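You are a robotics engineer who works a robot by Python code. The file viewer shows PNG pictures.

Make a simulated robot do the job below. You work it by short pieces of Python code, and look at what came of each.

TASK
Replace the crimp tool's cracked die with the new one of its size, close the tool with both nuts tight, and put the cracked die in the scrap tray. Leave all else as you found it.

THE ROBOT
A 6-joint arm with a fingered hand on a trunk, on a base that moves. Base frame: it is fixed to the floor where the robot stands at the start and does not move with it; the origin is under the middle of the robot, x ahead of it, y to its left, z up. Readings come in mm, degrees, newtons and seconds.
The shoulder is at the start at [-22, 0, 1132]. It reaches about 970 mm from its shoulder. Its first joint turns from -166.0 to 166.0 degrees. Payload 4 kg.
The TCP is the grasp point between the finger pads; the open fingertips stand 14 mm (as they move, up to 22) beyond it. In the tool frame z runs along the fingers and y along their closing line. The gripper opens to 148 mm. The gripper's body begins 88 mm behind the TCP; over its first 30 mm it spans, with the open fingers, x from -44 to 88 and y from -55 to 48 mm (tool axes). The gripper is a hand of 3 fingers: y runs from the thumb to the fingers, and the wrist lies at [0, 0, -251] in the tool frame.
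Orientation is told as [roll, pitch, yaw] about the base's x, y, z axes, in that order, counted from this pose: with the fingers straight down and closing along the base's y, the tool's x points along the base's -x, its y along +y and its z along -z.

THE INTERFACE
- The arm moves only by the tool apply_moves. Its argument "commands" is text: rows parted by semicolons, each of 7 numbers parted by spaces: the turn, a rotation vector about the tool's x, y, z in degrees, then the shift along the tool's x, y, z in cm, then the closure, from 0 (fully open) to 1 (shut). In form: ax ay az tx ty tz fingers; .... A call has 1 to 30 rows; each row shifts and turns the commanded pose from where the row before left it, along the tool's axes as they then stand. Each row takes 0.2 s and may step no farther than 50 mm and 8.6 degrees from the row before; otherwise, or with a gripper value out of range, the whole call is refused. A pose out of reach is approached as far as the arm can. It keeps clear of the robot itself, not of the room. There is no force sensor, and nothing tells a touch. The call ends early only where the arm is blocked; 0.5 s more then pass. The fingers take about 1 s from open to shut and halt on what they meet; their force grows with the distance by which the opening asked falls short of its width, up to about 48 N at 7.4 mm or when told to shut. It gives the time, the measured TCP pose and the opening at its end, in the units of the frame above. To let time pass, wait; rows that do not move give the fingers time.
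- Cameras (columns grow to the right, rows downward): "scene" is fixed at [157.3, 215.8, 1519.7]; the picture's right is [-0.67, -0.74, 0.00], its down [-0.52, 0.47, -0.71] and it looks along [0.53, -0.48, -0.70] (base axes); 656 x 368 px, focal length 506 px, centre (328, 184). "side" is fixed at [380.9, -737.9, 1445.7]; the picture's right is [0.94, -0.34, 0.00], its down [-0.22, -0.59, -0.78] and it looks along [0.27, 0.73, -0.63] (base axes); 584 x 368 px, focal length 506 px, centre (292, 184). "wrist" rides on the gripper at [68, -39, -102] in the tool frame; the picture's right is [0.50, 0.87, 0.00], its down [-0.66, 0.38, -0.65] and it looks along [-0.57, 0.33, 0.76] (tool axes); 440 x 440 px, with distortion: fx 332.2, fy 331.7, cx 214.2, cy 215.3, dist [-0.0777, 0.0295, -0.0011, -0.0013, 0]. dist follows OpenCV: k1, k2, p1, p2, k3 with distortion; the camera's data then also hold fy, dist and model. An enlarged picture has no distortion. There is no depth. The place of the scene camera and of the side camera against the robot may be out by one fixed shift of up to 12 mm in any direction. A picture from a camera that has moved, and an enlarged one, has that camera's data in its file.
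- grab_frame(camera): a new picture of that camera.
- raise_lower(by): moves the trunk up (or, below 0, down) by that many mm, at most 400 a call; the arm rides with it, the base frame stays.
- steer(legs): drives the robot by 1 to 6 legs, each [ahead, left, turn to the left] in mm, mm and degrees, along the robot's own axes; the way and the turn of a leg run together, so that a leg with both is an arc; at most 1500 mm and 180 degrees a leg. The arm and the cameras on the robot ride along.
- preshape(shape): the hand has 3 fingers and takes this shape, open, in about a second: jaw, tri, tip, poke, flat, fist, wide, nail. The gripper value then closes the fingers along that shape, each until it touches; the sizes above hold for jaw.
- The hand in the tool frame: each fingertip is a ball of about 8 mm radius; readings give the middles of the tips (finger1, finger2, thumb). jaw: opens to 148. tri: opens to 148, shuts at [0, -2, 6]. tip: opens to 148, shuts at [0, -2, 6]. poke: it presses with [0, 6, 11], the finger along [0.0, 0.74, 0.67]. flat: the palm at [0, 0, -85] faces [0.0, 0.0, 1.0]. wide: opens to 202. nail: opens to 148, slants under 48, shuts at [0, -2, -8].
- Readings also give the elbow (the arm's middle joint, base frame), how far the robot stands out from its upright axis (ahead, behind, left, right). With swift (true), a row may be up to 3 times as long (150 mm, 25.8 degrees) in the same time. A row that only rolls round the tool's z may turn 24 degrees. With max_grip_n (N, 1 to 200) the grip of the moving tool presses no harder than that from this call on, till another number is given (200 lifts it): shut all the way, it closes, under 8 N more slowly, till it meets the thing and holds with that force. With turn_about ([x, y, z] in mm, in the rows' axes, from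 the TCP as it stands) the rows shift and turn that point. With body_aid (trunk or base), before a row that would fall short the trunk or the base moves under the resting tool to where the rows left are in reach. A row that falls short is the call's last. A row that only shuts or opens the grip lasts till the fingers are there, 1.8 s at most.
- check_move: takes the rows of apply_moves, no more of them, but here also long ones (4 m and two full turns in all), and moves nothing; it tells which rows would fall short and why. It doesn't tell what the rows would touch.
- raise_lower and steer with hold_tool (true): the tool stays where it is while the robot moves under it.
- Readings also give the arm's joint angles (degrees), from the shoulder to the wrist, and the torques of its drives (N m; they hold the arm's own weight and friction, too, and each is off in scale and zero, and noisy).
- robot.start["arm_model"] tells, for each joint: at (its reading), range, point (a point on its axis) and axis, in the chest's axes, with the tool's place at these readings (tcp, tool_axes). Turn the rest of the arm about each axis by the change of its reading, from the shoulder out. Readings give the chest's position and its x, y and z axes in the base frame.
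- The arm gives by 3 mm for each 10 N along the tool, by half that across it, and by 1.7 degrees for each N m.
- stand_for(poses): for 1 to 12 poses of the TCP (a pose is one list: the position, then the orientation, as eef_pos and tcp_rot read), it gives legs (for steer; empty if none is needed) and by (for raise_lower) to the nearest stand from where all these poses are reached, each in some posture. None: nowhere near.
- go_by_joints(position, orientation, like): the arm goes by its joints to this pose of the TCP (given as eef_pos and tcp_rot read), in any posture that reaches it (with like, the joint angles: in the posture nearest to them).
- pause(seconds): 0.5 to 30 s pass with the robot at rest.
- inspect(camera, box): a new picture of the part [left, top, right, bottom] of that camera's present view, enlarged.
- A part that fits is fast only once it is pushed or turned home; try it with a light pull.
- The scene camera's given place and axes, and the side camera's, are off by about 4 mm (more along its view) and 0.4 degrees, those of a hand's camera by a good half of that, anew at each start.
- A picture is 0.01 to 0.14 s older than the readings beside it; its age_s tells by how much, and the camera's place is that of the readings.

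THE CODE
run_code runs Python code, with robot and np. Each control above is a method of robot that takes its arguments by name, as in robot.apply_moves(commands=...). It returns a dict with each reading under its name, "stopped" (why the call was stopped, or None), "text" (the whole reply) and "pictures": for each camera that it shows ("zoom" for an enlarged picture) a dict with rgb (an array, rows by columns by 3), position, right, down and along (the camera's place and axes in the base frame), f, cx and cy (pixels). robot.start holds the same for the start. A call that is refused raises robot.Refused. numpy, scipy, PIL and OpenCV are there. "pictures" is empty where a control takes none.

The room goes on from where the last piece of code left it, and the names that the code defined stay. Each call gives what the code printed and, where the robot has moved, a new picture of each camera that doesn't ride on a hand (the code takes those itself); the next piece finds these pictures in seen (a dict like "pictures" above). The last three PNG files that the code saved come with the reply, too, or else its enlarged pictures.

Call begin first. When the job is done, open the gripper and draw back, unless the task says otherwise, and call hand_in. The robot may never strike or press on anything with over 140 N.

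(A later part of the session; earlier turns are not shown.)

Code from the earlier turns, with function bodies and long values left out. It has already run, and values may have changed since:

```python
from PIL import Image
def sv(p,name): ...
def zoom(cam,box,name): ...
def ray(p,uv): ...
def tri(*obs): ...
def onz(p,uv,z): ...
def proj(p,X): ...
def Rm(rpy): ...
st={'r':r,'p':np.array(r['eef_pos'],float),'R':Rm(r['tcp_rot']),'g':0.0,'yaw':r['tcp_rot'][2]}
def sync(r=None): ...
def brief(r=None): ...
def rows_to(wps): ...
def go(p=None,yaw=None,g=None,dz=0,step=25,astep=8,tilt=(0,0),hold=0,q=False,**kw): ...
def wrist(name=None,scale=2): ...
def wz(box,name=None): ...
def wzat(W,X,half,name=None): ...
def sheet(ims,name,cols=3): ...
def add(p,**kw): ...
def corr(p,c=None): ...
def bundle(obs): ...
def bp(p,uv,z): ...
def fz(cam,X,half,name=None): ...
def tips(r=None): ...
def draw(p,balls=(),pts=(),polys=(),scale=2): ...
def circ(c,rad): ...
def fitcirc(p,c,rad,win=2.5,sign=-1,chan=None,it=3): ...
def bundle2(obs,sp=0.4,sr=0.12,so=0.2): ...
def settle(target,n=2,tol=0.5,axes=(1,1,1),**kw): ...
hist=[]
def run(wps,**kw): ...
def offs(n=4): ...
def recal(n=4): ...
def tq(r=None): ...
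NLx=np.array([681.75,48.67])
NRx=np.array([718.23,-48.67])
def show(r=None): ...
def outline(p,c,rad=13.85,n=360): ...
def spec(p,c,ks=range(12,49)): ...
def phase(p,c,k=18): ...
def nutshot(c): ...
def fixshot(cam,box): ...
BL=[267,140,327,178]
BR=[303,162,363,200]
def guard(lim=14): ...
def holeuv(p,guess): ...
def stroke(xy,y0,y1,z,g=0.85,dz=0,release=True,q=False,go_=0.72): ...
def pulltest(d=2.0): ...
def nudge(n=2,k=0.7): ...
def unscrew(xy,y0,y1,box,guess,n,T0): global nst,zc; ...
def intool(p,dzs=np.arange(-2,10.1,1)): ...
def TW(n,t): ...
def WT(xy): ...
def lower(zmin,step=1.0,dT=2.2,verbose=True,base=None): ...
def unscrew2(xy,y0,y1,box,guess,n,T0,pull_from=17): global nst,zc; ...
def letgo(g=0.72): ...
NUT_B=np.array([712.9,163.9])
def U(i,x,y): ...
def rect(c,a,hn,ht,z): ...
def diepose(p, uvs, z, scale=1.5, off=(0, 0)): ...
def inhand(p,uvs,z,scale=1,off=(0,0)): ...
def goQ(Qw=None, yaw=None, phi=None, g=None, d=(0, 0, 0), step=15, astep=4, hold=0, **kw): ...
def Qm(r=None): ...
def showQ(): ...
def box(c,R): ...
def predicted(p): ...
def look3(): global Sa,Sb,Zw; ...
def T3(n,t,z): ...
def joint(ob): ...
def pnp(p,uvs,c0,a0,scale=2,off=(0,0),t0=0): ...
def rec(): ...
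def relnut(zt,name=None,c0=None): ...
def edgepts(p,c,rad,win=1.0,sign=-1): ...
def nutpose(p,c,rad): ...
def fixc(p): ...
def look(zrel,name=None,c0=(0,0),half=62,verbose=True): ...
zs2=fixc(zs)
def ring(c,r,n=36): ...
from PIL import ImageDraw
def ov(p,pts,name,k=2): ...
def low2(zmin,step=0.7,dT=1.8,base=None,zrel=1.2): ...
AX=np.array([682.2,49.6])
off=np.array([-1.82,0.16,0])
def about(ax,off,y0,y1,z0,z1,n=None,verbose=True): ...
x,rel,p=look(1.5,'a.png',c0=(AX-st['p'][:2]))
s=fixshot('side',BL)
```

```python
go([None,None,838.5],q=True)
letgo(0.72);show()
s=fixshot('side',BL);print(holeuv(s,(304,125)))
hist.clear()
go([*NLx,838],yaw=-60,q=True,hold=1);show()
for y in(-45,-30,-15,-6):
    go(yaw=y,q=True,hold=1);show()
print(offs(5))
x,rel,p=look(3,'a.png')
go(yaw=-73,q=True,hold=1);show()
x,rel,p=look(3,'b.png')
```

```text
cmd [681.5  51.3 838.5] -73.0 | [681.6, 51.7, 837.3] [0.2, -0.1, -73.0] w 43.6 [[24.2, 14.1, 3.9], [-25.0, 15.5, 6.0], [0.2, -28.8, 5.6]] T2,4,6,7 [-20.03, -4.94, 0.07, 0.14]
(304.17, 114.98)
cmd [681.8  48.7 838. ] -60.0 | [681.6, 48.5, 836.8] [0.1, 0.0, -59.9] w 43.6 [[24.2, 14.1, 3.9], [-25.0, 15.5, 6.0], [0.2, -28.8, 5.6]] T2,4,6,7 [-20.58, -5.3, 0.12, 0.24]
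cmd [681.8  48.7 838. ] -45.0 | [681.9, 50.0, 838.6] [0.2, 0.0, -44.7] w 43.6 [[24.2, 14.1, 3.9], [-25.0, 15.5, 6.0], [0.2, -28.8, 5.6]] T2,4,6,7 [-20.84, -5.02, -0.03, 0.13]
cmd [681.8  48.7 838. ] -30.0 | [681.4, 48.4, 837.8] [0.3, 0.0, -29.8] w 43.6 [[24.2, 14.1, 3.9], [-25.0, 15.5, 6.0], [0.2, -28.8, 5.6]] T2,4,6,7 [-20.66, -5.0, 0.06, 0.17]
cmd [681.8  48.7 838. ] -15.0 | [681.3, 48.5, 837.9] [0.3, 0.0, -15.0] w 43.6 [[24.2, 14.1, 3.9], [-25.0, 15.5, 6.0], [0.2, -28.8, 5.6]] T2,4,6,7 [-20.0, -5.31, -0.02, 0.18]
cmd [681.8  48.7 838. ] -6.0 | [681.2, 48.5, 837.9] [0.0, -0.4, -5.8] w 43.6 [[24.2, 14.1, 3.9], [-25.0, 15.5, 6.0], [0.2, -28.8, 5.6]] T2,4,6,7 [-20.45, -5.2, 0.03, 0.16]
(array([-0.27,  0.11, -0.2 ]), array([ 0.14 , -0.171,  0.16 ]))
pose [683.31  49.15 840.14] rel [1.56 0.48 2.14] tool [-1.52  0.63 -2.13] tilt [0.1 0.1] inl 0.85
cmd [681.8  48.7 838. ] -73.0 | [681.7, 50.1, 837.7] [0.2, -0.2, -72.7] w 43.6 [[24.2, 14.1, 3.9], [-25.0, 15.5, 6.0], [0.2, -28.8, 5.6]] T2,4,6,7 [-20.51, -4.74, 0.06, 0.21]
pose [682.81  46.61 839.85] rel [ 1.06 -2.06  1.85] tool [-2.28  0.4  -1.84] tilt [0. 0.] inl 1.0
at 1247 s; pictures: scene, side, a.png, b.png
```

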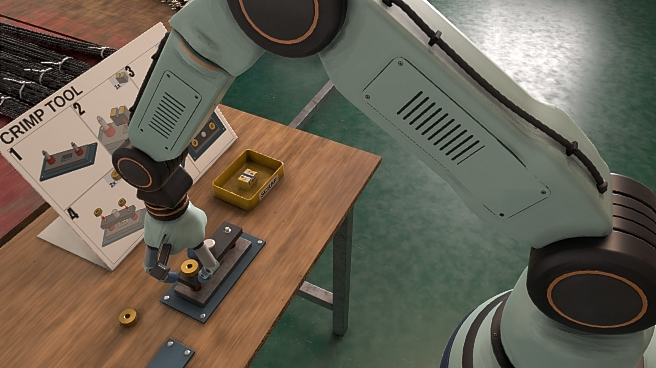

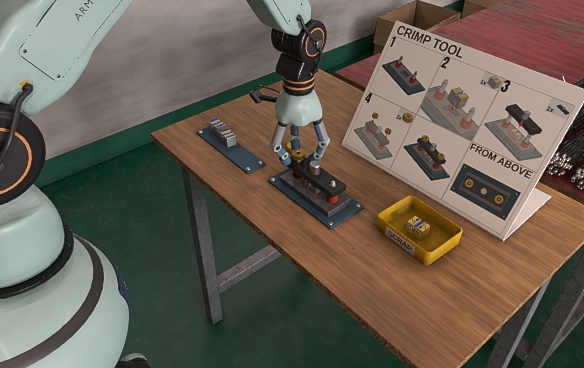

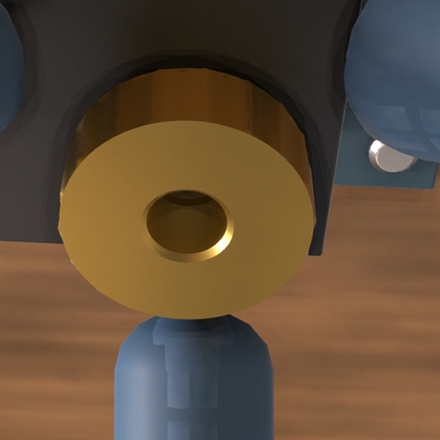

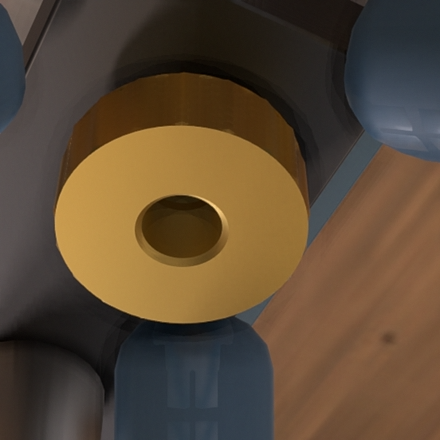

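```python
LOG=[]
def tstroke(xy,y0,y1,z,box,guess,g=0.85,dz=-0.4,lim=12):
    go([*xy,z],yaw=y0,g=0.72,q=True,astep=8)
    go(g=g,hold=4,q=True);a0=np.array(guard());t0=st['r']['joint torques'][6]
    out=[];ok=True
    for i in(1,2,3):
        r=go([*xy,z+dz*i/3],yaw=y0+(y1-y0)*i/3,q=True,astep=6);a=np.array(guard())-a0
        out.append((np.round(a).tolist(),r['joint torques'][6],r['joint torques'][1]))
        if np.abs(a).max()>lim: ok=False;break
    w=r['width']
    if not ok: print('resists at',st['yaw'],out);show();return False
    letgo(0.72)
    s=fixshot('side',box);uv=holeuv(s,guess);LOG.append(uv);print(uv,'w',w,out)
    return s
for k in range(4):
    s=tstroke(NLx,-6,-73,837.6,BL,(304,124+k))
    if s is False: break
if s is not False: sv(s,'a.png')
```

```text
(304.07, 116.07) w 30.0 [([1.0, 1.0], 0.15, -22.51), ([3.0, 1.0], 0.22, -22.23), ([3.0, 1.0], 0.18, -22.09)]
(304.05, 116.86) w 26.6 [([-8.0, -4.0], 0.14, -22.58), ([-8.0, 1.0], 0.13, -22.78), ([-8.0, 1.0], 0.14, -21.25)]
(304.07, 117.75) w 25.9 [([0.0, 0.0], 0.21, -20.07), ([0.0, 3.0], 0.15, -22.32), ([0.0, 3.0], 0.17, -21.32)]
(304.08, 118.58) w 25.1 [([6.0, 2.0], 0.19, -21.97), ([2.0, 2.0], 0.21, -23.08), ([6.0, 2.0], 0.19, -22.8)]
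at 1289 s; pictures: scene, side, a.png
```

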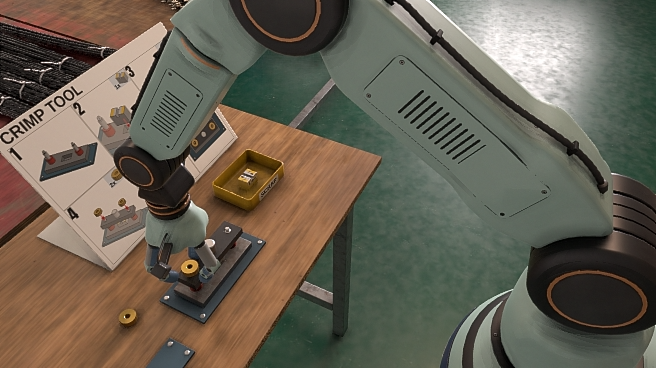

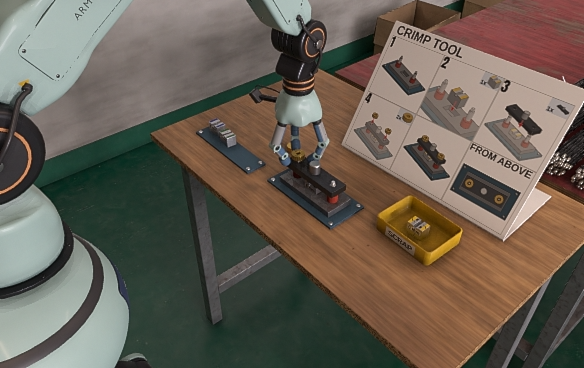

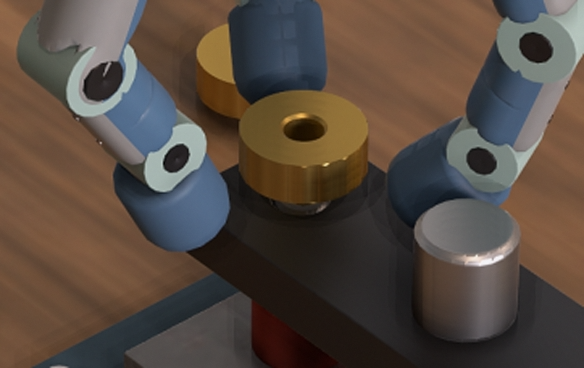

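```python
for k in range(6):
    v=LOG[-1][1]
    s=tstroke(NLx,-6,-73,837.2,BL,(304,v+10))
    if s is False: break
if s is not False: sv(s,'a.png')
print(offs(8))
```

```text
(304.07, 119.43) w 26.6 [([-3.0, 2.0], 0.16, -24.58), ([-2.0, 2.0], 0.2, -24.95), ([-2.0, 2.0], 0.1, -24.06)]
(304.1, 120.35) w 27.1 [([3.0, 4.0], 0.21, -23.7), ([-1.0, 4.0], 0.16, -23.4), ([3.0, 4.0], 0.22, -23.14)]
(304.07, 121.11) w 25.8 [([0.0, 0.0], 0.23, -22.87), ([0.0, 0.0], 0.15, -22.67), ([0.0, 0.0], 0.15, -23.59)]
(303.93, 122.16) w 25.4 [([1.0, -1.0], 0.13, -23.09), ([-2.0, 1.0], 0.17, -23.97), ([-2.0, 2.0], 0.17, -24.05)]
(303.96, 122.81) w 24.6 [([-2.0, -2.0], 0.15, -22.43), ([-2.0, -2.0], 0.12, -22.7), ([-2.0, -2.0], 0.16, -22.85)]
(303.92, 123.77) w 25.1 [([0.0, -2.0], 0.17, -22.53), ([0.0, -2.0], 0.12, -23.51), ([0.0, -2.0], 0.2, -23.51)]
(array([-0.35, -0.12,  1.  ]), array([ 0.061, -0.114,  0.213]))
at 1354 s; pictures: scene, side, a.png
```

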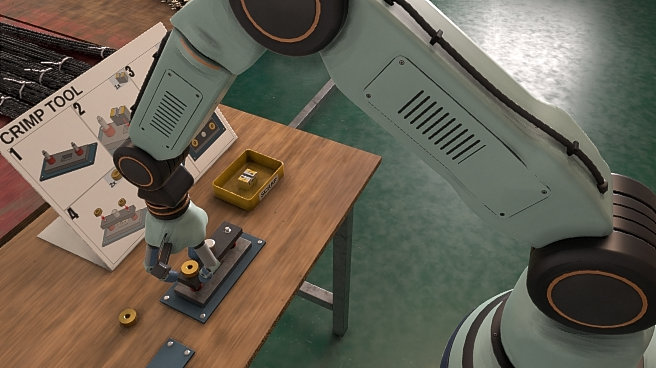

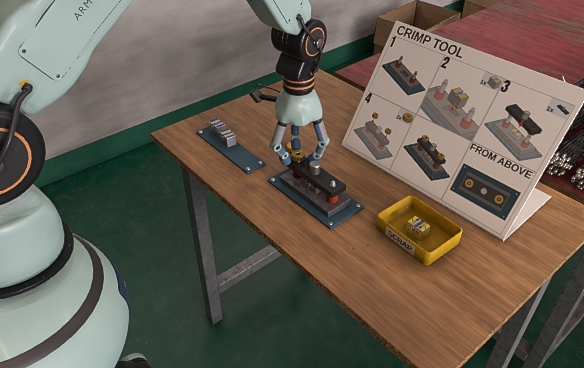

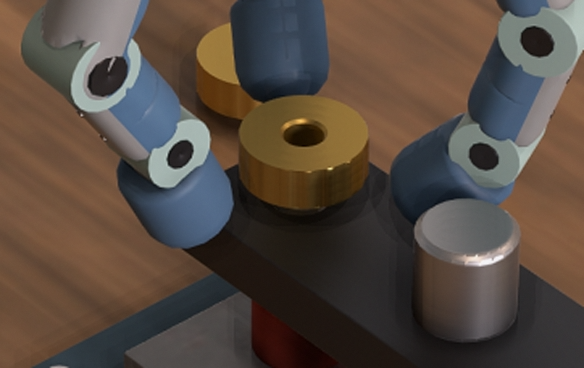

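```python
hist.clear()
for y in(-55,-35,-15): go(yaw=y,q=True,hold=1)
print(offs(3));nudge(3,0.8)
for k in range(7):
    v=LOG[-1][1]
    s=tstroke(NLx,-6,-73,836.8,BL,(304,v+10))
    if s is False: break
if s is not False: sv(s,'a.png')
print(offs(8))
```

```text
(array([-0.017,  0.563,  1.033]), array([ 0.181, -0.244,  0.2  ]))
(303.84, 124.64) w 26.1 [([0.0, -2.0], 0.16, -22.39), ([0.0, -2.0], 0.14, -22.25), ([3.0, -2.0], 0.09, -23.83)]
(303.82, 125.52) w 26.5 [([0.0, 0.0], 0.14, -22.17), ([0.0, -2.0], 0.15, -22.18), ([0.0, 1.0], 0.09, -22.83)]
(303.91, 126.33) w 24.9 [([0.0, 0.0], 0.15, -22.93), ([0.0, 0.0], 0.23, -23.76), ([-1.0, 0.0], 0.14, -23.36)]
(303.83, 127.29) w 27.5 [([1.0, 0.0], 0.21, -23.83), ([0.0, 0.0], 0.07, -24.99), ([3.0, 0.0], 0.12, -24.17)]
(303.86, 128.08) w 26.6 [([0.0, -5.0], 0.12, -24.9), ([0.0, -2.0], 0.2, -24.91), ([0.0, -2.0], 0.17, -23.75)]
(303.87, 129.05) w 26.0 [([0.0, 0.0], 0.12, -21.84), ([2.0, 4.0], 0.1, -22.37), ([-0.0, 1.0], 0.23, -23.38)]
(303.83, 129.96) w 24.8 [([0.0, 0.0], 0.18, -19.98), ([0.0, 0.0], 0.13, -20.91), ([0.0, 0.0], 0.15, -21.51)]
(array([-0.275, -0.82 ,  0.05 ]), array([-0.023, -0.202,  0.2  ]))
at 1427 s; pictures: scene, side, a.png
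```

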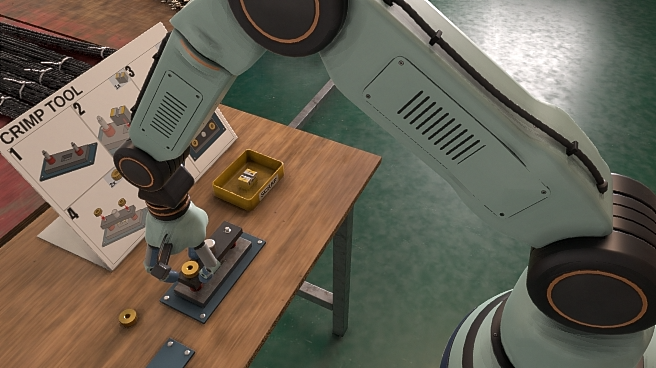

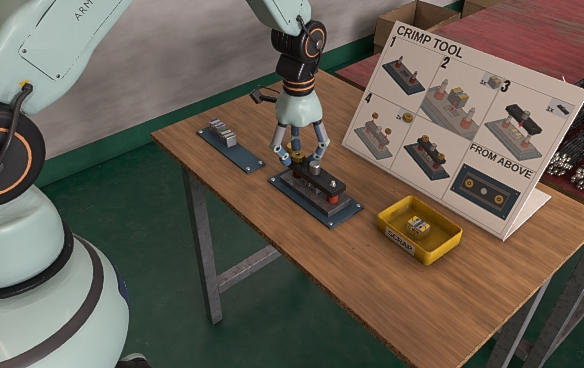

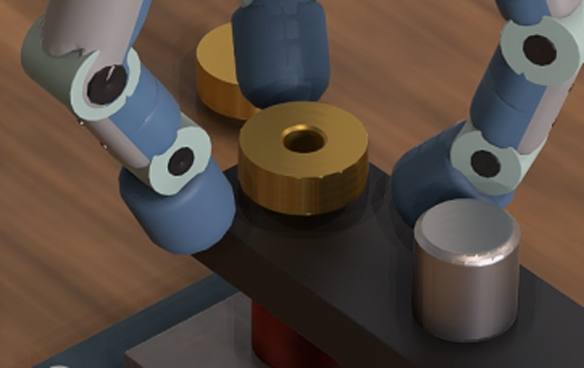

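```python
go([None,None,880],q=True,step=12);show()
go([*NUT_B,880],yaw=-66,q=True)
go([None,None,800],q=True,hold=1);show()
go([None,None,790],q=True,hold=1);show()
go([None,None,780],q=True,hold=2);show()
print(offs(4))
x,rel,p=look(-5.5,'a.png')
```

```text
cmd [681.8  48.7 880. ] -73.0 | [680.9, 48.9, 879.1] [0.2, -0.2, -72.9] w 43.0 [[25.1, 13.8, 4.7], [-23.8, 14.0, 5.8], [0.3, -27.7, 6.0]] T2,4,6,7 [-19.58, -5.41, 0.13, 0.11]
cmd [712.9 163.9 800. ] -66.0 | [712.7, 164.7, 802.3] [-0.1, 0.0, -65.9] w 43.0 [[25.1, 13.8, 4.7], [-23.8, 14.0, 5.8], [0.3, -27.7, 6.0]] T2,4,6,7 [-24.09, -5.41, 0.01, 0.16]
cmd [712.9 163.9 790. ] -66.0 | [711.6, 162.6, 790.3] [-0.1, 0.0, -65.9] w 43.0 [[25.1, 13.8, 4.7], [-23.8, 14.0, 5.8], [0.3, -27.7, 6.0]] T2,4,6,7 [-24.49, -5.97, 0.02, 0.2]
cmd [712.9 163.9 780. ] -66.0 | [712.0, 163.3, 782.0] [-0.1, 0.0, -65.9] w 43.0 [[25.1, 13.8, 4.7], [-23.8, 14.0, 5.8], [0.3, -27.7, 6.0]] T2,4,6,7 [-23.38, -6.11, 0.18, 0.07]
(array([-1.15,  0.1 ,  1.2 ]), array([-0.074,  0.104,  0.1  ]))
pose [713.81 164.33 772.91] rel [ 0.91  0.43 -7.09] tool [0.02 1.02 7.09] tilt [ 0.  -0.2] inl 0.99
at 1433 s; pictures: scene, side, a.png
```

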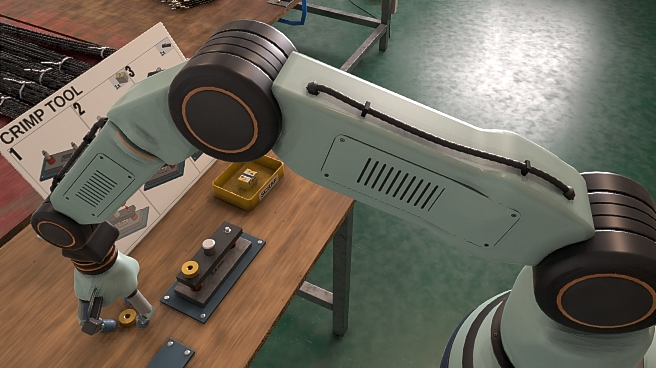

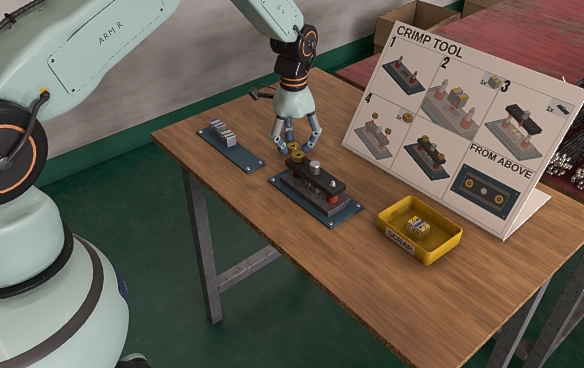

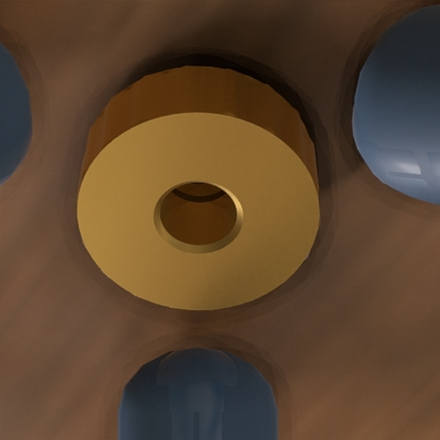

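```python
go([712.6,165.6,777],q=True,hold=1);show()
print(lower(771.5,step=0.7,dT=1.4,base=-24.0))
go(dz=0.7,q=True,hold=1);show()
x,rel,p0=look(0)
go(g=0.79,hold=3,q=True);show()
go(g=0.84,hold=4,q=True);show()
x,rel,p1=look(1)
go(dz=4,q=True,hold=2);show()
x,rel,p2=look(1)
sheet([p0['rgb'],p1['rgb'],p2['rgb']],'a.png',3)
```

```text
cmd [712.6 165.6 777. ] -66.0 | [712.1, 165.0, 778.5] [-0.1, 0.0, -65.9] w 43.0 [[25.1, 13.8, 4.7], [-23.8, 14.0, 5.8], [0.3, -27.7, 6.0]] T2,4,6,7 [-23.86, -5.42, -0.11, 0.15]
776.3 [712.4, 166.2, 776.9] -23.9 -5.81 [4.7, 5.8, 6.0]
775.6 [712.0, 165.7, 776.7] -23.46 -6.03 [4.7, 5.8, 6.0]
774.9 [712.0, 165.7, 776.7] -23.44 -5.54 [4.7, 5.8, 6.0]
774.2 [713.0, 164.3, 775.7] -23.65 -5.92 [4.7, 5.8, 6.0]
773.5 [713.1, 164.3, 775.2] -23.31 -5.06 [4.7, 4.2, 6.0]
772.8 [712.3, 165.2, 775.0] -21.21 -4.18 [6.0, 6.1, 6.0]
True
cmd [712.6 165.6 773.5] -66.0 | [712.3, 165.1, 775.0] [0.0, 0.1, -65.8] w 41.9 [[25.3, 14.9, 6.0], [-24.9, 15.5, 6.1], [0.3, -27.7, 6.0]] T2,4,6,7 [-21.05, -5.09, 0.28, 0.09]
pose [714.57 163.87 772.87] rel [ 1.97 -1.73 -0.63] tool [-2.38  1.09  0.62] tilt [-0.1  0. ] inl 1.0
cmd [712.6 165.6 773.5] -66.0 | [712.2, 164.8, 775.1] [-0.1, 0.1, -65.8] w 32.4 [[20.6, 11.8, 5.9], [-21.3, 11.8, 6.3], [0.1, -23.8, 6.4]] T2,4,6,7 [-22.71, -5.11, 0.18, 0.16]
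cmd [712.6 165.6 773.5] -66.0 | [712.3, 164.9, 774.6] [-0.1, 0.0, -65.8] w 29.0 [[16.1, 10.3, 4.0], [-14.4, 8.5, 4.3], [0.2, -18.4, 4.4]] T2,4,6,7 [-23.94, -5.86, 0.12, 0.05]
pose [712.96 165.25 774.68] rel [ 0.36 -0.35  1.18] tool [-0.46  0.18 -1.19] tilt [-0.1  0.5] inl 0.79
cmd [712.6 165.6 777.5] -66.0 | [711.7, 164.8, 777.8] [-0.1, 0.0, -65.8] w 29.0 [[16.1, 10.3, 4.0], [-14.4, 8.5, 4.3], [0.2, -18.4, 4.4]] T2,4,6,7 [-24.09, -5.84, 0.11, 0.21]
pose [712.97 165.3  778.65] rel [ 0.37 -0.3   1.15] tool [-0.43  0.21 -1.15] tilt [-0.2  0.4] inl 0.78
at 1441 s; pictures: scene, side, a.png
```

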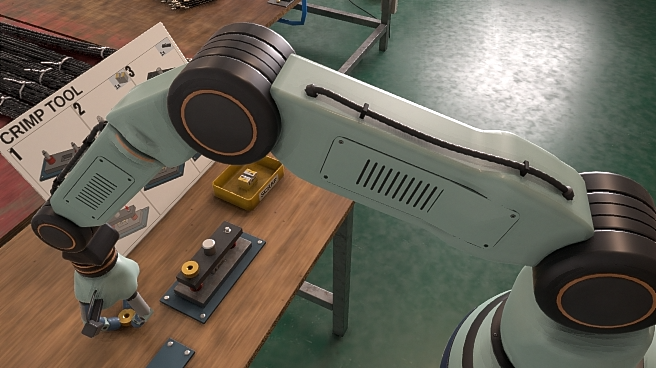

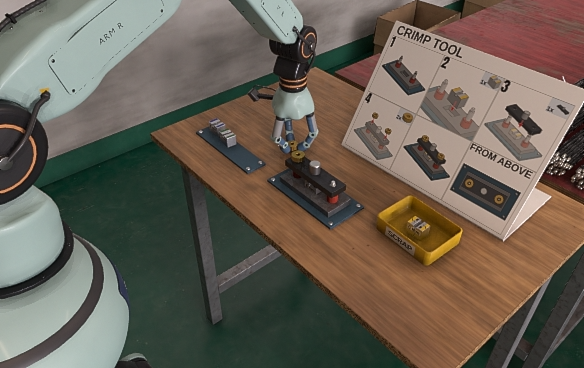

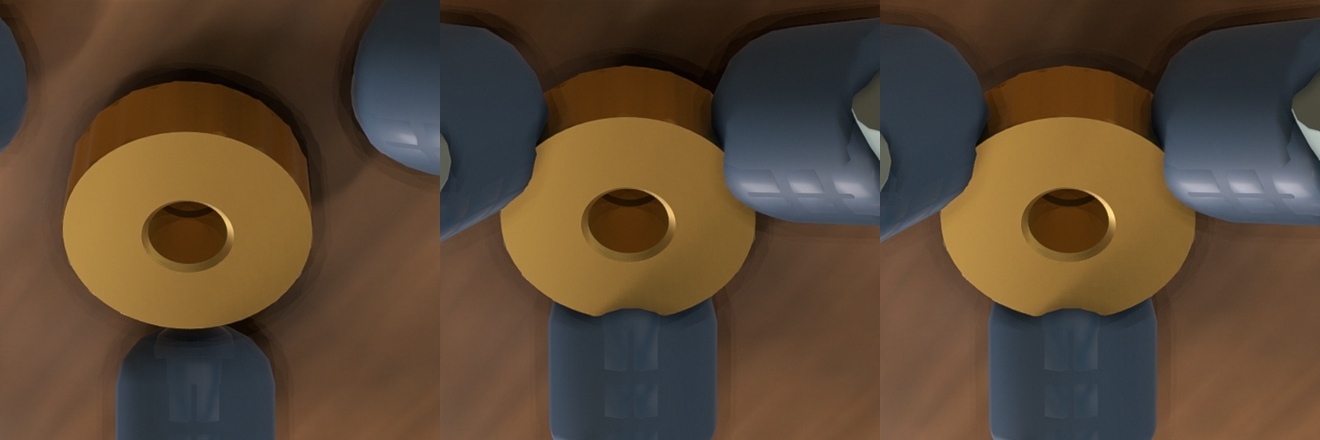

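```python
go([None,None,800],q=True,step=6)
go([None,None,882],q=True,step=12);show()
go([*NRx,882],q=True,step=15,hold=1);show()
go([None,None,872],q=True,step=5,hold=2);show()
x,rel,p=look(1.1,'c.png')
W=fixc(wrist());zs=fixc(wzat(W,[*NRx,828.5],30))
ov(zs,ring([*NRx,822],7.0)+ring([*NRx,828.5],3.0),'b.png')
print(offs(3))
```

```text
cmd [712.6 165.6 882. ] -66.0 | [712.5, 166.0, 882.5] [-0.1, 0.0, -65.8] w 29.0 [[16.3, 9.1, 4.7], [-14.4, 8.5, 4.3], [0.2, -18.4, 4.4]] T2,4,6,7 [-22.75, -6.81, 0.15, 0.08]
cmd [718.2 -48.7 882. ] -66.0 | [718.5, -51.0, 881.8] [-0.1, 0.1, -65.8] w 29.0 [[16.3, 9.1, 4.7], [-14.4, 8.5, 4.3], [0.2, -18.4, 4.4]] T2,4,6,7 [-19.52, -5.6, 0.1, 0.19]
cmd [718.2 -48.7 872. ] -66.0 | [717.1, -49.3, 871.8] [-0.1, 0.0, -65.8] w 29.1 [[16.3, 9.1, 4.7], [-14.4, 8.5, 4.3], [0.2, -18.4, 4.4]] T2,4,6,7 [-20.17, -5.42, 0.04, 0.13]
pose [718.17 -49.16 873.34] rel [-0.06 -0.49  1.34] tool [-0.43 -0.26 -1.34] tilt [-0.5  0.1] inl 0.78
(array([-0.32 , -0.853,  0.033]), array([-0.01 ,  0.105,  0.2  ]))
at 1448 s; pictures: scene, side, c.png, b.png
```

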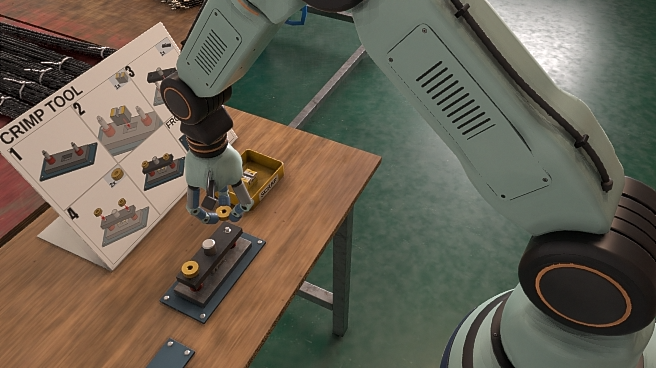

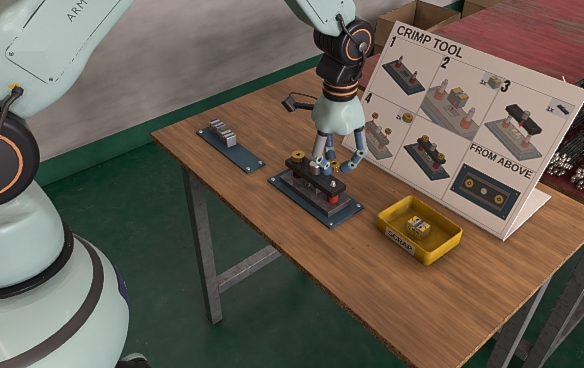

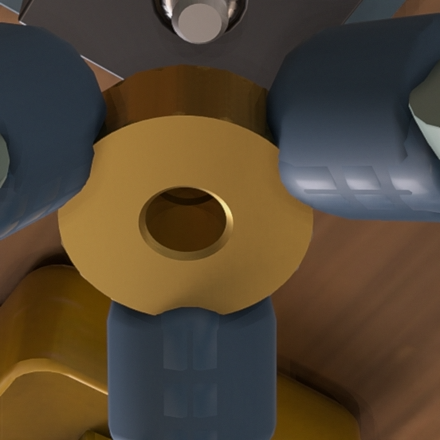

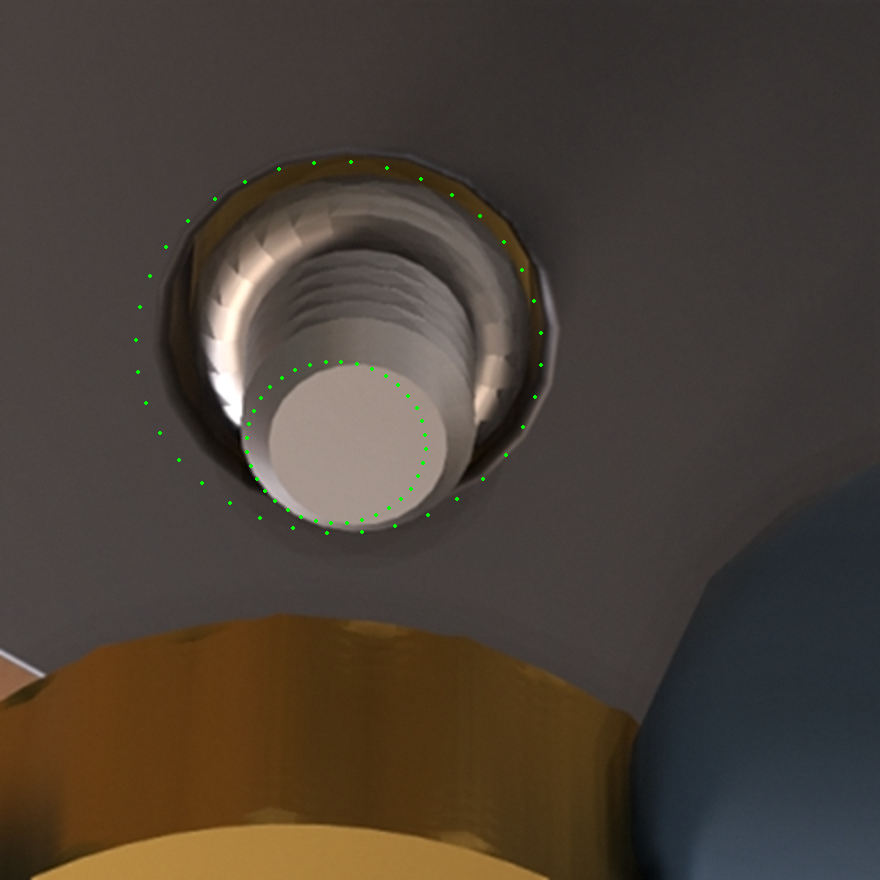

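```python
S_=onz(corr(zs),np.array([178.2,221.8]),828.5)[:2]+0.7*np.array([-0.81,0.59]);print(S_)
T_=S_-rel[:2]-np.array([0.1,0]);print(T_)
go([*T_,856],q=True,step=6,hold=1);show()
go([*T_,846],q=True,step=5,hold=2);show()
x,rel,p=look(1.2)
ov(p,ring([*S_,822],7.0)+ring(x[:3],13.86),'a.png')
c=fz('scene',[*NRx,835],31,'b.png')
```

```text
[718.082 -47.713]
[718.046 -47.219]
cmd [718.  -47.2 856. ] -66.0 | [715.6, -48.4, 855.8] [-0.1, 0.0, -65.8] w 29.4 [[15.8, 8.5, 2.7], [-14.8, 7.5, 3.9], [0.2, -18.4, 4.4]] T2,4,6,7 [-19.82, -6.01, 0.02, 0.14]
cmd [718.  -47.2 846. ] -66.0 | [716.7, -47.4, 847.4] [-0.1, 0.0, -65.8] w 29.4 [[14.9, 8.5, 3.3], [-14.8, 7.5, 3.9], [0.2, -18.4, 4.4]] T2,4,6,7 [-20.68, -4.62, -0.04, 0.22]
pose [718.26 -47.78 847.35] rel [ 0.21 -0.57  1.35] tool [-0.6  -0.04 -1.35] tilt [-0.6 -0.3] inl 0.8
at 1450 s; pictures: scene, side, a.png, b.png
```

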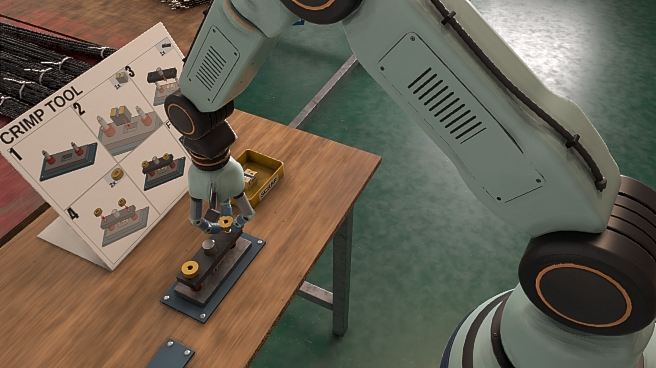

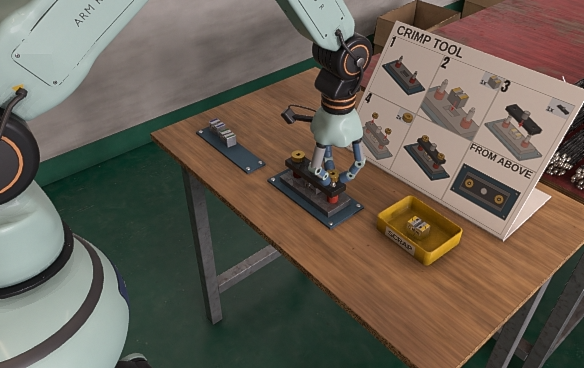

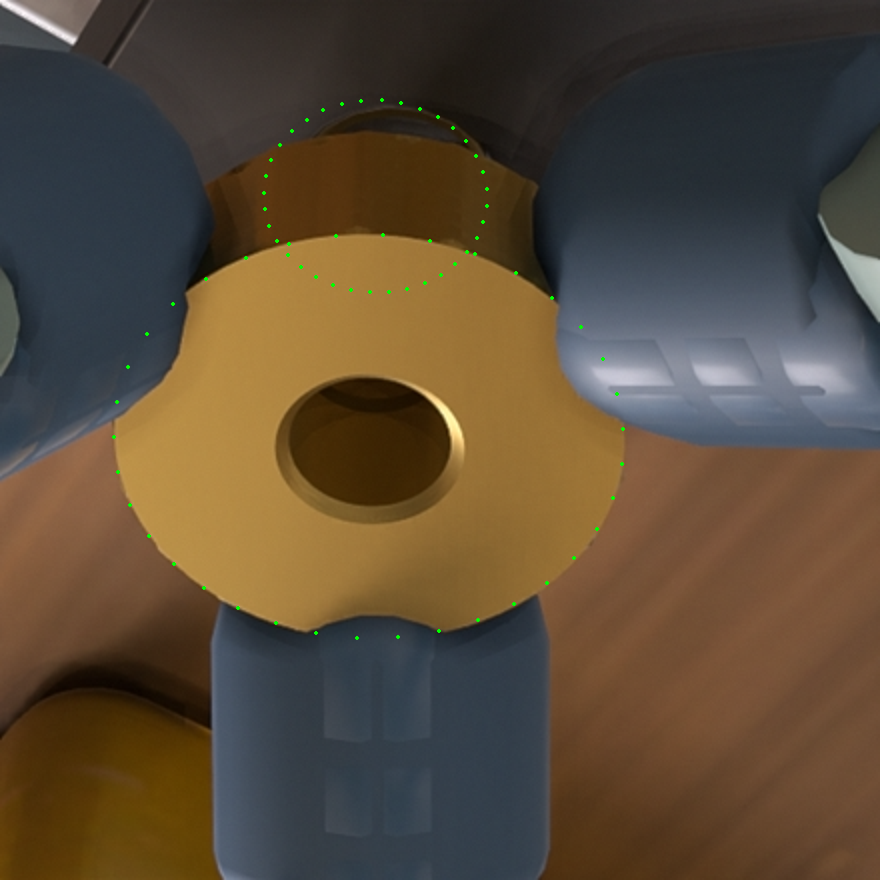

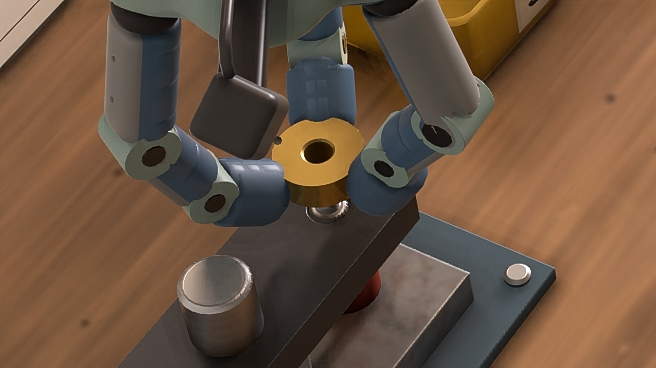

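```python
s=fixshot('side',BR);print(holeuv(s,(296,122)))
go([719.2,-46.6,845],q=True,hold=2);show()
x,rel,p=look(1.2)
ov(p,ring([*x[:2],822],7.0)+ring(x[:3],13.86),'a.png')
s=fixshot('side',BR);print(holeuv(s,(296,125)));sv(s,'b.png')
```

```text
(290.62, 101.52)
cmd [719.2 -46.6 845. ] -66.0 | [718.2, -47.2, 846.1] [-0.1, 0.0, -65.8] w 28.8 [[16.3, 8.4, 3.3], [-14.8, 7.5, 3.9], [-0.3, -19.5, 3.8]] T2,4,6,7 [-20.12, -5.33, 0.09, 0.15]
pose [718.52 -47.41 846.05] rel [-0.68 -0.81  1.05] tool [-0.46 -0.96 -1.05] tilt [-1.6 -0.8] inl 0.82
(290.9, 104.5)
at 1451 s; pictures: scene, side, a.png, b.png
```

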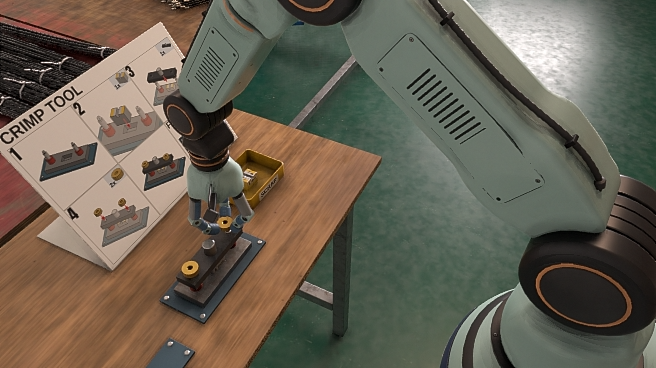

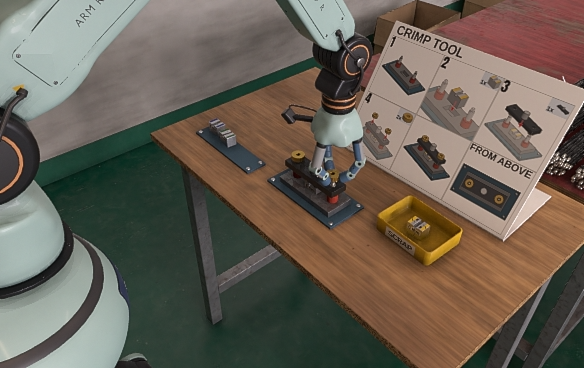

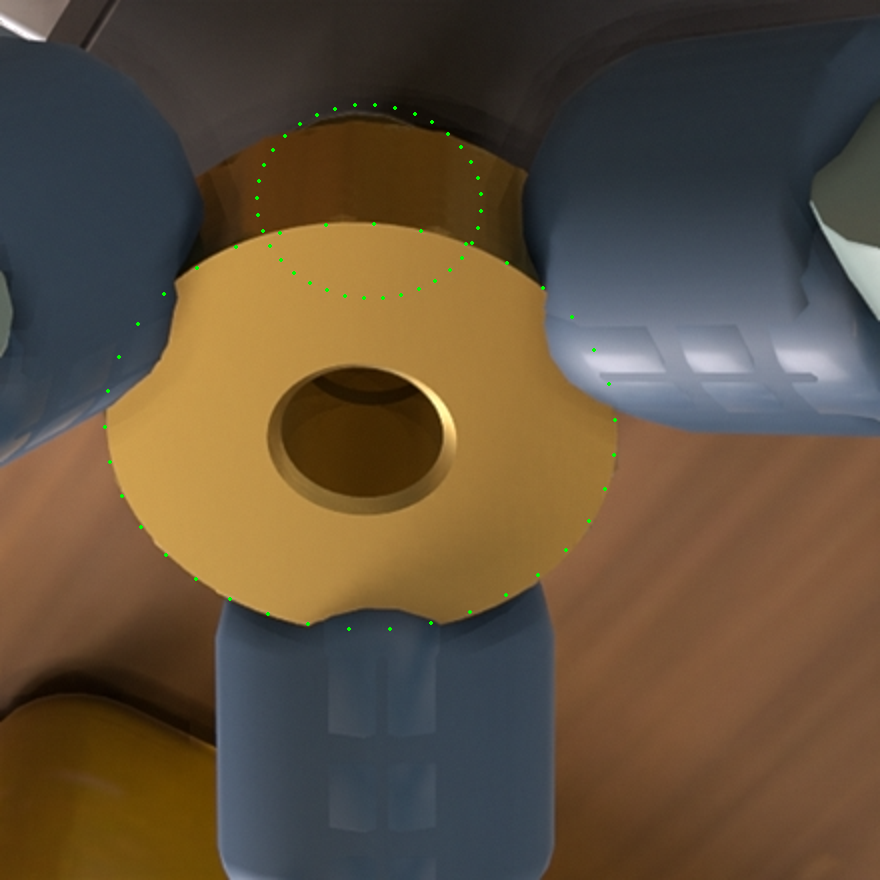

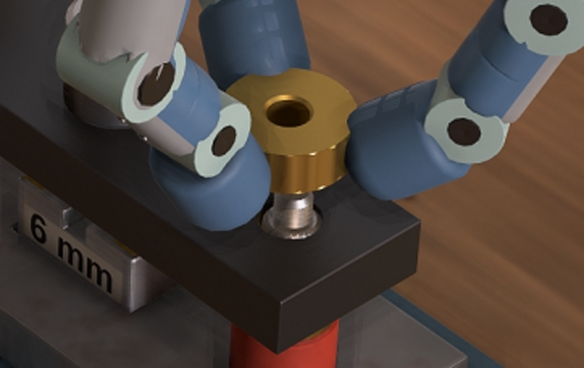

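```python
go([719.9,-47.2,843.5],q=True,hold=2);show()
x,rel,p=look(1.2)
s=fixshot('side',BR);print(holeuv(s,(296,128)))
print(low2(836,base=-20.3))
x,rel,p=look(1.5,'a.png')
s=fixshot('side',BR);print(holeuv(s,(296,140)));sv(s,'b.png')
```

```text
cmd [719.9 -47.2 843.5] -66.0 | [719.2, -49.1, 843.6] [-0.1, 0.0, -65.8] w 28.8 [[16.3, 8.4, 3.3], [-14.8, 7.5, 3.9], [-0.3, -19.5, 3.8]] T2,4,6,7 [-20.35, -5.39, -0.01, 0.11]
pose [719.24 -47.83 844.4 ] rel [-0.66 -0.63  0.9 ] tool [-0.3  -0.86 -0.9 ] tilt [-1.5 -0.8] inl 0.79
(293.24, 110.43)
842.8 [719.2, -49.1, 843.6] -20.37 -5.46 0.07 [[15.4, 9.2, 2.9], [-14.8, 7.5, 3.9], [-0.5, -18.5, 4.4]]
842.1 [718.9, -47.4, 842.4] -20.4 -5.56 0.02 [[14.8, 8.9, 2.8], [-14.8, 7.5, 3.9], [-0.5, -18.5, 4.4]]
841.4 [718.9, -47.4, 842.5] -20.99 -5.6 0.04 [[14.8, 8.9, 2.8], [-14.8, 7.5, 3.9], [-0.5, -18.5, 4.4]]
840.7 [718.3, -47.4, 841.9] -20.22 -5.36 0.06 [[14.8, 8.9, 2.8], [-14.8, 7.5, 3.9], [-0.5, -18.5, 4.4]]
840.0 [718.4, -47.4, 842.1] -20.32 -5.06 0.04 [[14.8, 8.9, 2.8], [-14.8, 7.5, 3.9], [-0.5, -18.5, 4.4]]
839.3 [719.1, -48.8, 839.2] -20.2 -5.48 -0.1 [[14.8, 8.9, 2.8], [-16.0, 8.1, 4.4], [-0.2, -19.2, 3.2]]
838.6 [719.2, -48.8, 839.2] -20.89 -6.06 -0.16 [[14.8, 8.9, 2.8], [-16.0, 8.1, 4.4], [-0.2, -19.2, 3.2]]
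837.9 [719.7, -48.4, 838.0] -20.52 -5.89 -0.06 [[14.8, 8.9, 2.8], [-15.7, 7.6, 3.8], [-0.2, -18.9, 3.9]]
837.2 [719.6, -48.5, 837.8] -19.4 -4.54 -0.08 [[14.8, 8.9, 2.8], [-15.7, 7.6, 3.8], [-0.2, -18.9, 3.9]]
836.5 [719.5, -48.5, 837.6] -19.35 -4.47 -0.12 [[14.8, 8.9, 2.8], [-15.8, 9.0, 3.9], [-0.2, -18.9, 3.9]]
False
pose [719.87 -48.17 837.76] rel [-0.03 -0.97  1.26] tool [-0.88 -0.43 -1.25] tilt [-0.2  0.1] inl 0.8
(297.97, 133.22)
at 1458 s; pictures: scene, side, a.png, b.png
```

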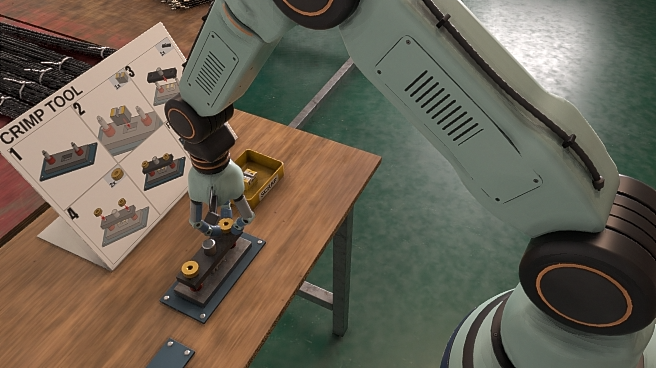

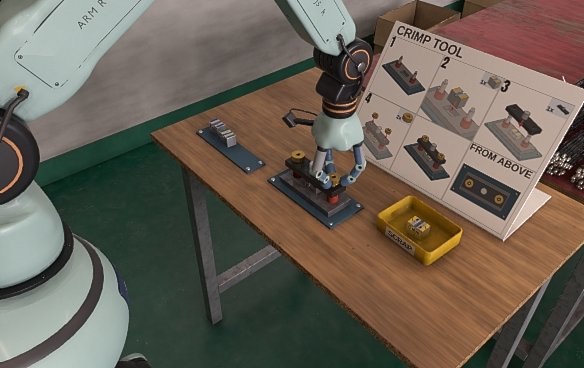

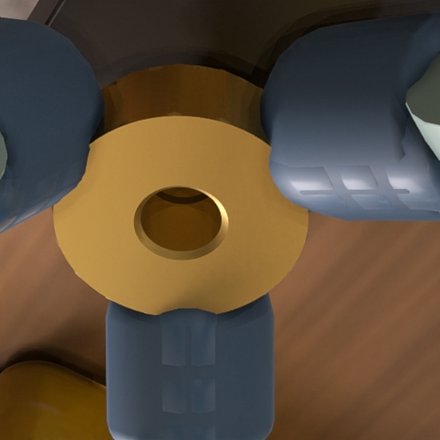

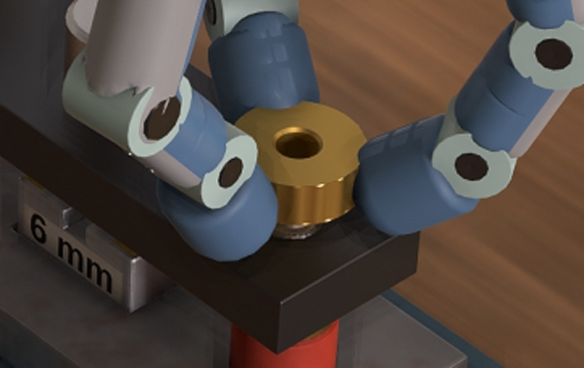

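```python
off=np.array([1.0,-0.9,0]);AX=st['p'][:2]+(Rm([0,0,-66])@off)[:2];print(AX)
ok=about(AX,off,-66,-133,836.3,835.9)
go([None,None,836.8],q=True)
letgo(0.72);show()
hist.clear()
for y in(-120,-100,-80,-66):
    go(yaw=y,q=True,hold=1)
print(offs(4));nudge(4,0.9)
go([*NRx,837.6],q=True,hold=1);show()
x,rel,p=look(2,'a.png')
s=fixshot('side',BR);print(holeuv(s,(296,142)));sv(s,'b.png')
```

```text
[718.671 -46.653]
cmd [719.7 -47.5 836.2] -82.8 | [719.4, -49.5, 838.1] [0.0, -0.2, -82.6] w 29.4 [[15.5, 8.8, 2.8], [-15.8, 9.0, 3.9], [-0.2, -18.9, 3.9]] T2,4,6,7 [-18.26, -5.48, -0.02, 0.17]
cmd [719.4 -47.8 836.1] -99.5 | [719.1, -49.9, 838.0] [0.1, -0.2, -99.5] w 29.4 [[15.8, 9.0, 2.5], [-15.8, 9.0, 3.9], [-0.2, -18.9, 3.9]] T2,4,6,7 [-18.8, -4.54, -0.05, 0.22]
cmd [719.  -47.9 836. ] -116.2 | [718.9, -49.8, 837.9] [0.2, 0.0, -115.8] w 29.4 [[15.8, 9.0, 2.5], [-15.8, 9.0, 3.9], [-0.2, -18.9, 3.9]] T2,4,6,7 [-19.12, -4.97, -0.31, 0.22]
cmd [718.6 -48.  835.9] -133.0 | [718.5, -49.0, 838.8] [0.1, 0.3, -132.7] w 29.3 [[15.8, 9.0, 2.5], [-15.8, 9.0, 3.9], [-0.2, -18.9, 3.9]] T2,4,6,7 [-18.62, -4.39, 0.11, 0.15]
cmd [718.6 -48.  836.8] -133.0 | [718.5, -48.1, 838.6] [0.1, 0.3, -132.6] w 42.9 [[24.8, 14.3, 6.5], [-25.2, 14.3, 6.3], [0.4, -30.1, 5.2]] T2,4,6,7 [-20.09, -4.88, 0.07, 0.11]
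(array([-1.047,  0.073,  0.925]), array([ 0.019, -0.238,  0.4  ]))
cmd [718.2 -48.7 837.6] -66.0 | [719.0, -49.7, 838.0] [0.4, 0.0, -65.9] w 42.9 [[24.8, 14.3, 6.5], [-25.2, 14.3, 6.3], [0.4, -30.1, 5.2]] T2,4,6,7 [-20.21, -4.6, 0.0, 0.08]
pose [718.94 -47.87 839.23] rel [0.71 0.8  1.63] tool [ 0.44  0.98 -1.62] tilt [-0.   0.1] inl 0.99
(297.99, 133.8)
at 1469 s; pictures: scene, side, a.png, b.png
```

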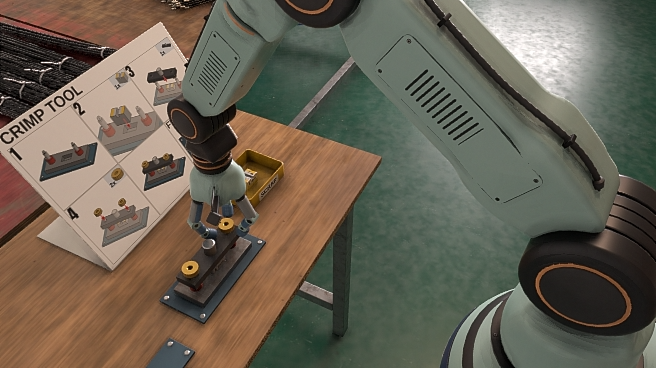

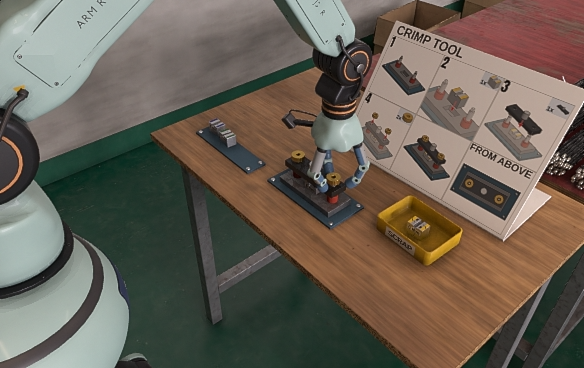

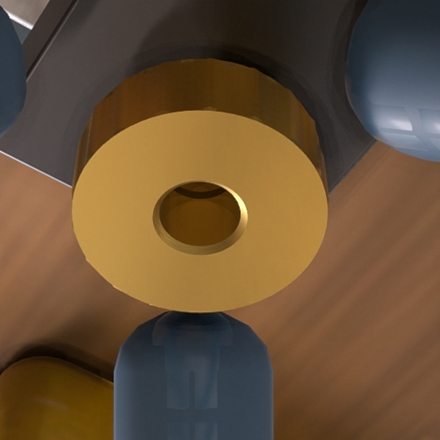

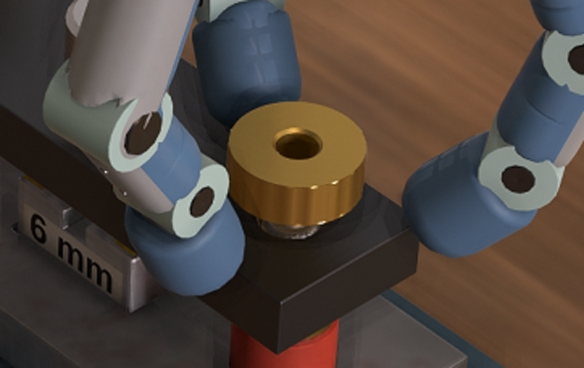

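```python
x1,r1,p=look(2)
go(yaw=-100,q=True,hold=1);show();x2,r2,p=look(2)
go(yaw=-133,q=True,hold=1);show();x3,r3,p=look(2)
A=np.vstack([np.hstack([np.eye(2),Rm([0,0,y])[:2,:2]]) for y in(-66,-100,-133)]);bb=np.r_[r1[:2],r2[:2],r3[:2]]
sol=np.linalg.lstsq(A,bb,rcond=None)[0];print(sol,A@sol-bb)
```

```text
pose [718.93 -47.87 839.23] rel [0.7  0.8  1.63] tool [ 0.44  0.98 -1.62] tilt [-0.   0.1] inl 0.99
cmd [718.2 -48.7 837.6] -100.0 | [718.9, -48.9, 839.0] [0.3, 0.0, -99.7] w 42.9 [[24.8, 14.3, 6.5], [-25.2, 14.3, 6.3], [0.4, -30.1, 5.2]] T2,4,6,7 [-20.05, -4.89, 0.12, 0.1]
pose [718.18 -49.   839.1 ] rel [-0.05 -0.33  1.5 ] tool [-0.34  0.02 -1.5 ] tilt [-0.1 -0.2] inl 0.98
cmd [718.2 -48.7 837.6] -133.0 | [719.0, -49.0, 839.0] [0.2, 0.0, -132.9] w 42.9 [[24.8, 14.3, 6.5], [-25.2, 14.3, 6.3], [0.4, -30.1, 5.2]] T2,4,6,7 [-19.5, -5.55, 0.19, 0.16]
pose [717.48 -49.37 839.09] rel [-0.75 -0.7   1.49] tool [-1.03 -0.07 -1.49] tilt [-0.2  0.2] inl 0.77
[-1.2    1.124 -1.112  1.523] [-0.061 -0.071  0.154  0.096 -0.093 -0.026]
at 1472 s; pictures: scene, side, 1733_zoom.png, 1736_zoom.png, 1739_zoom.png
```

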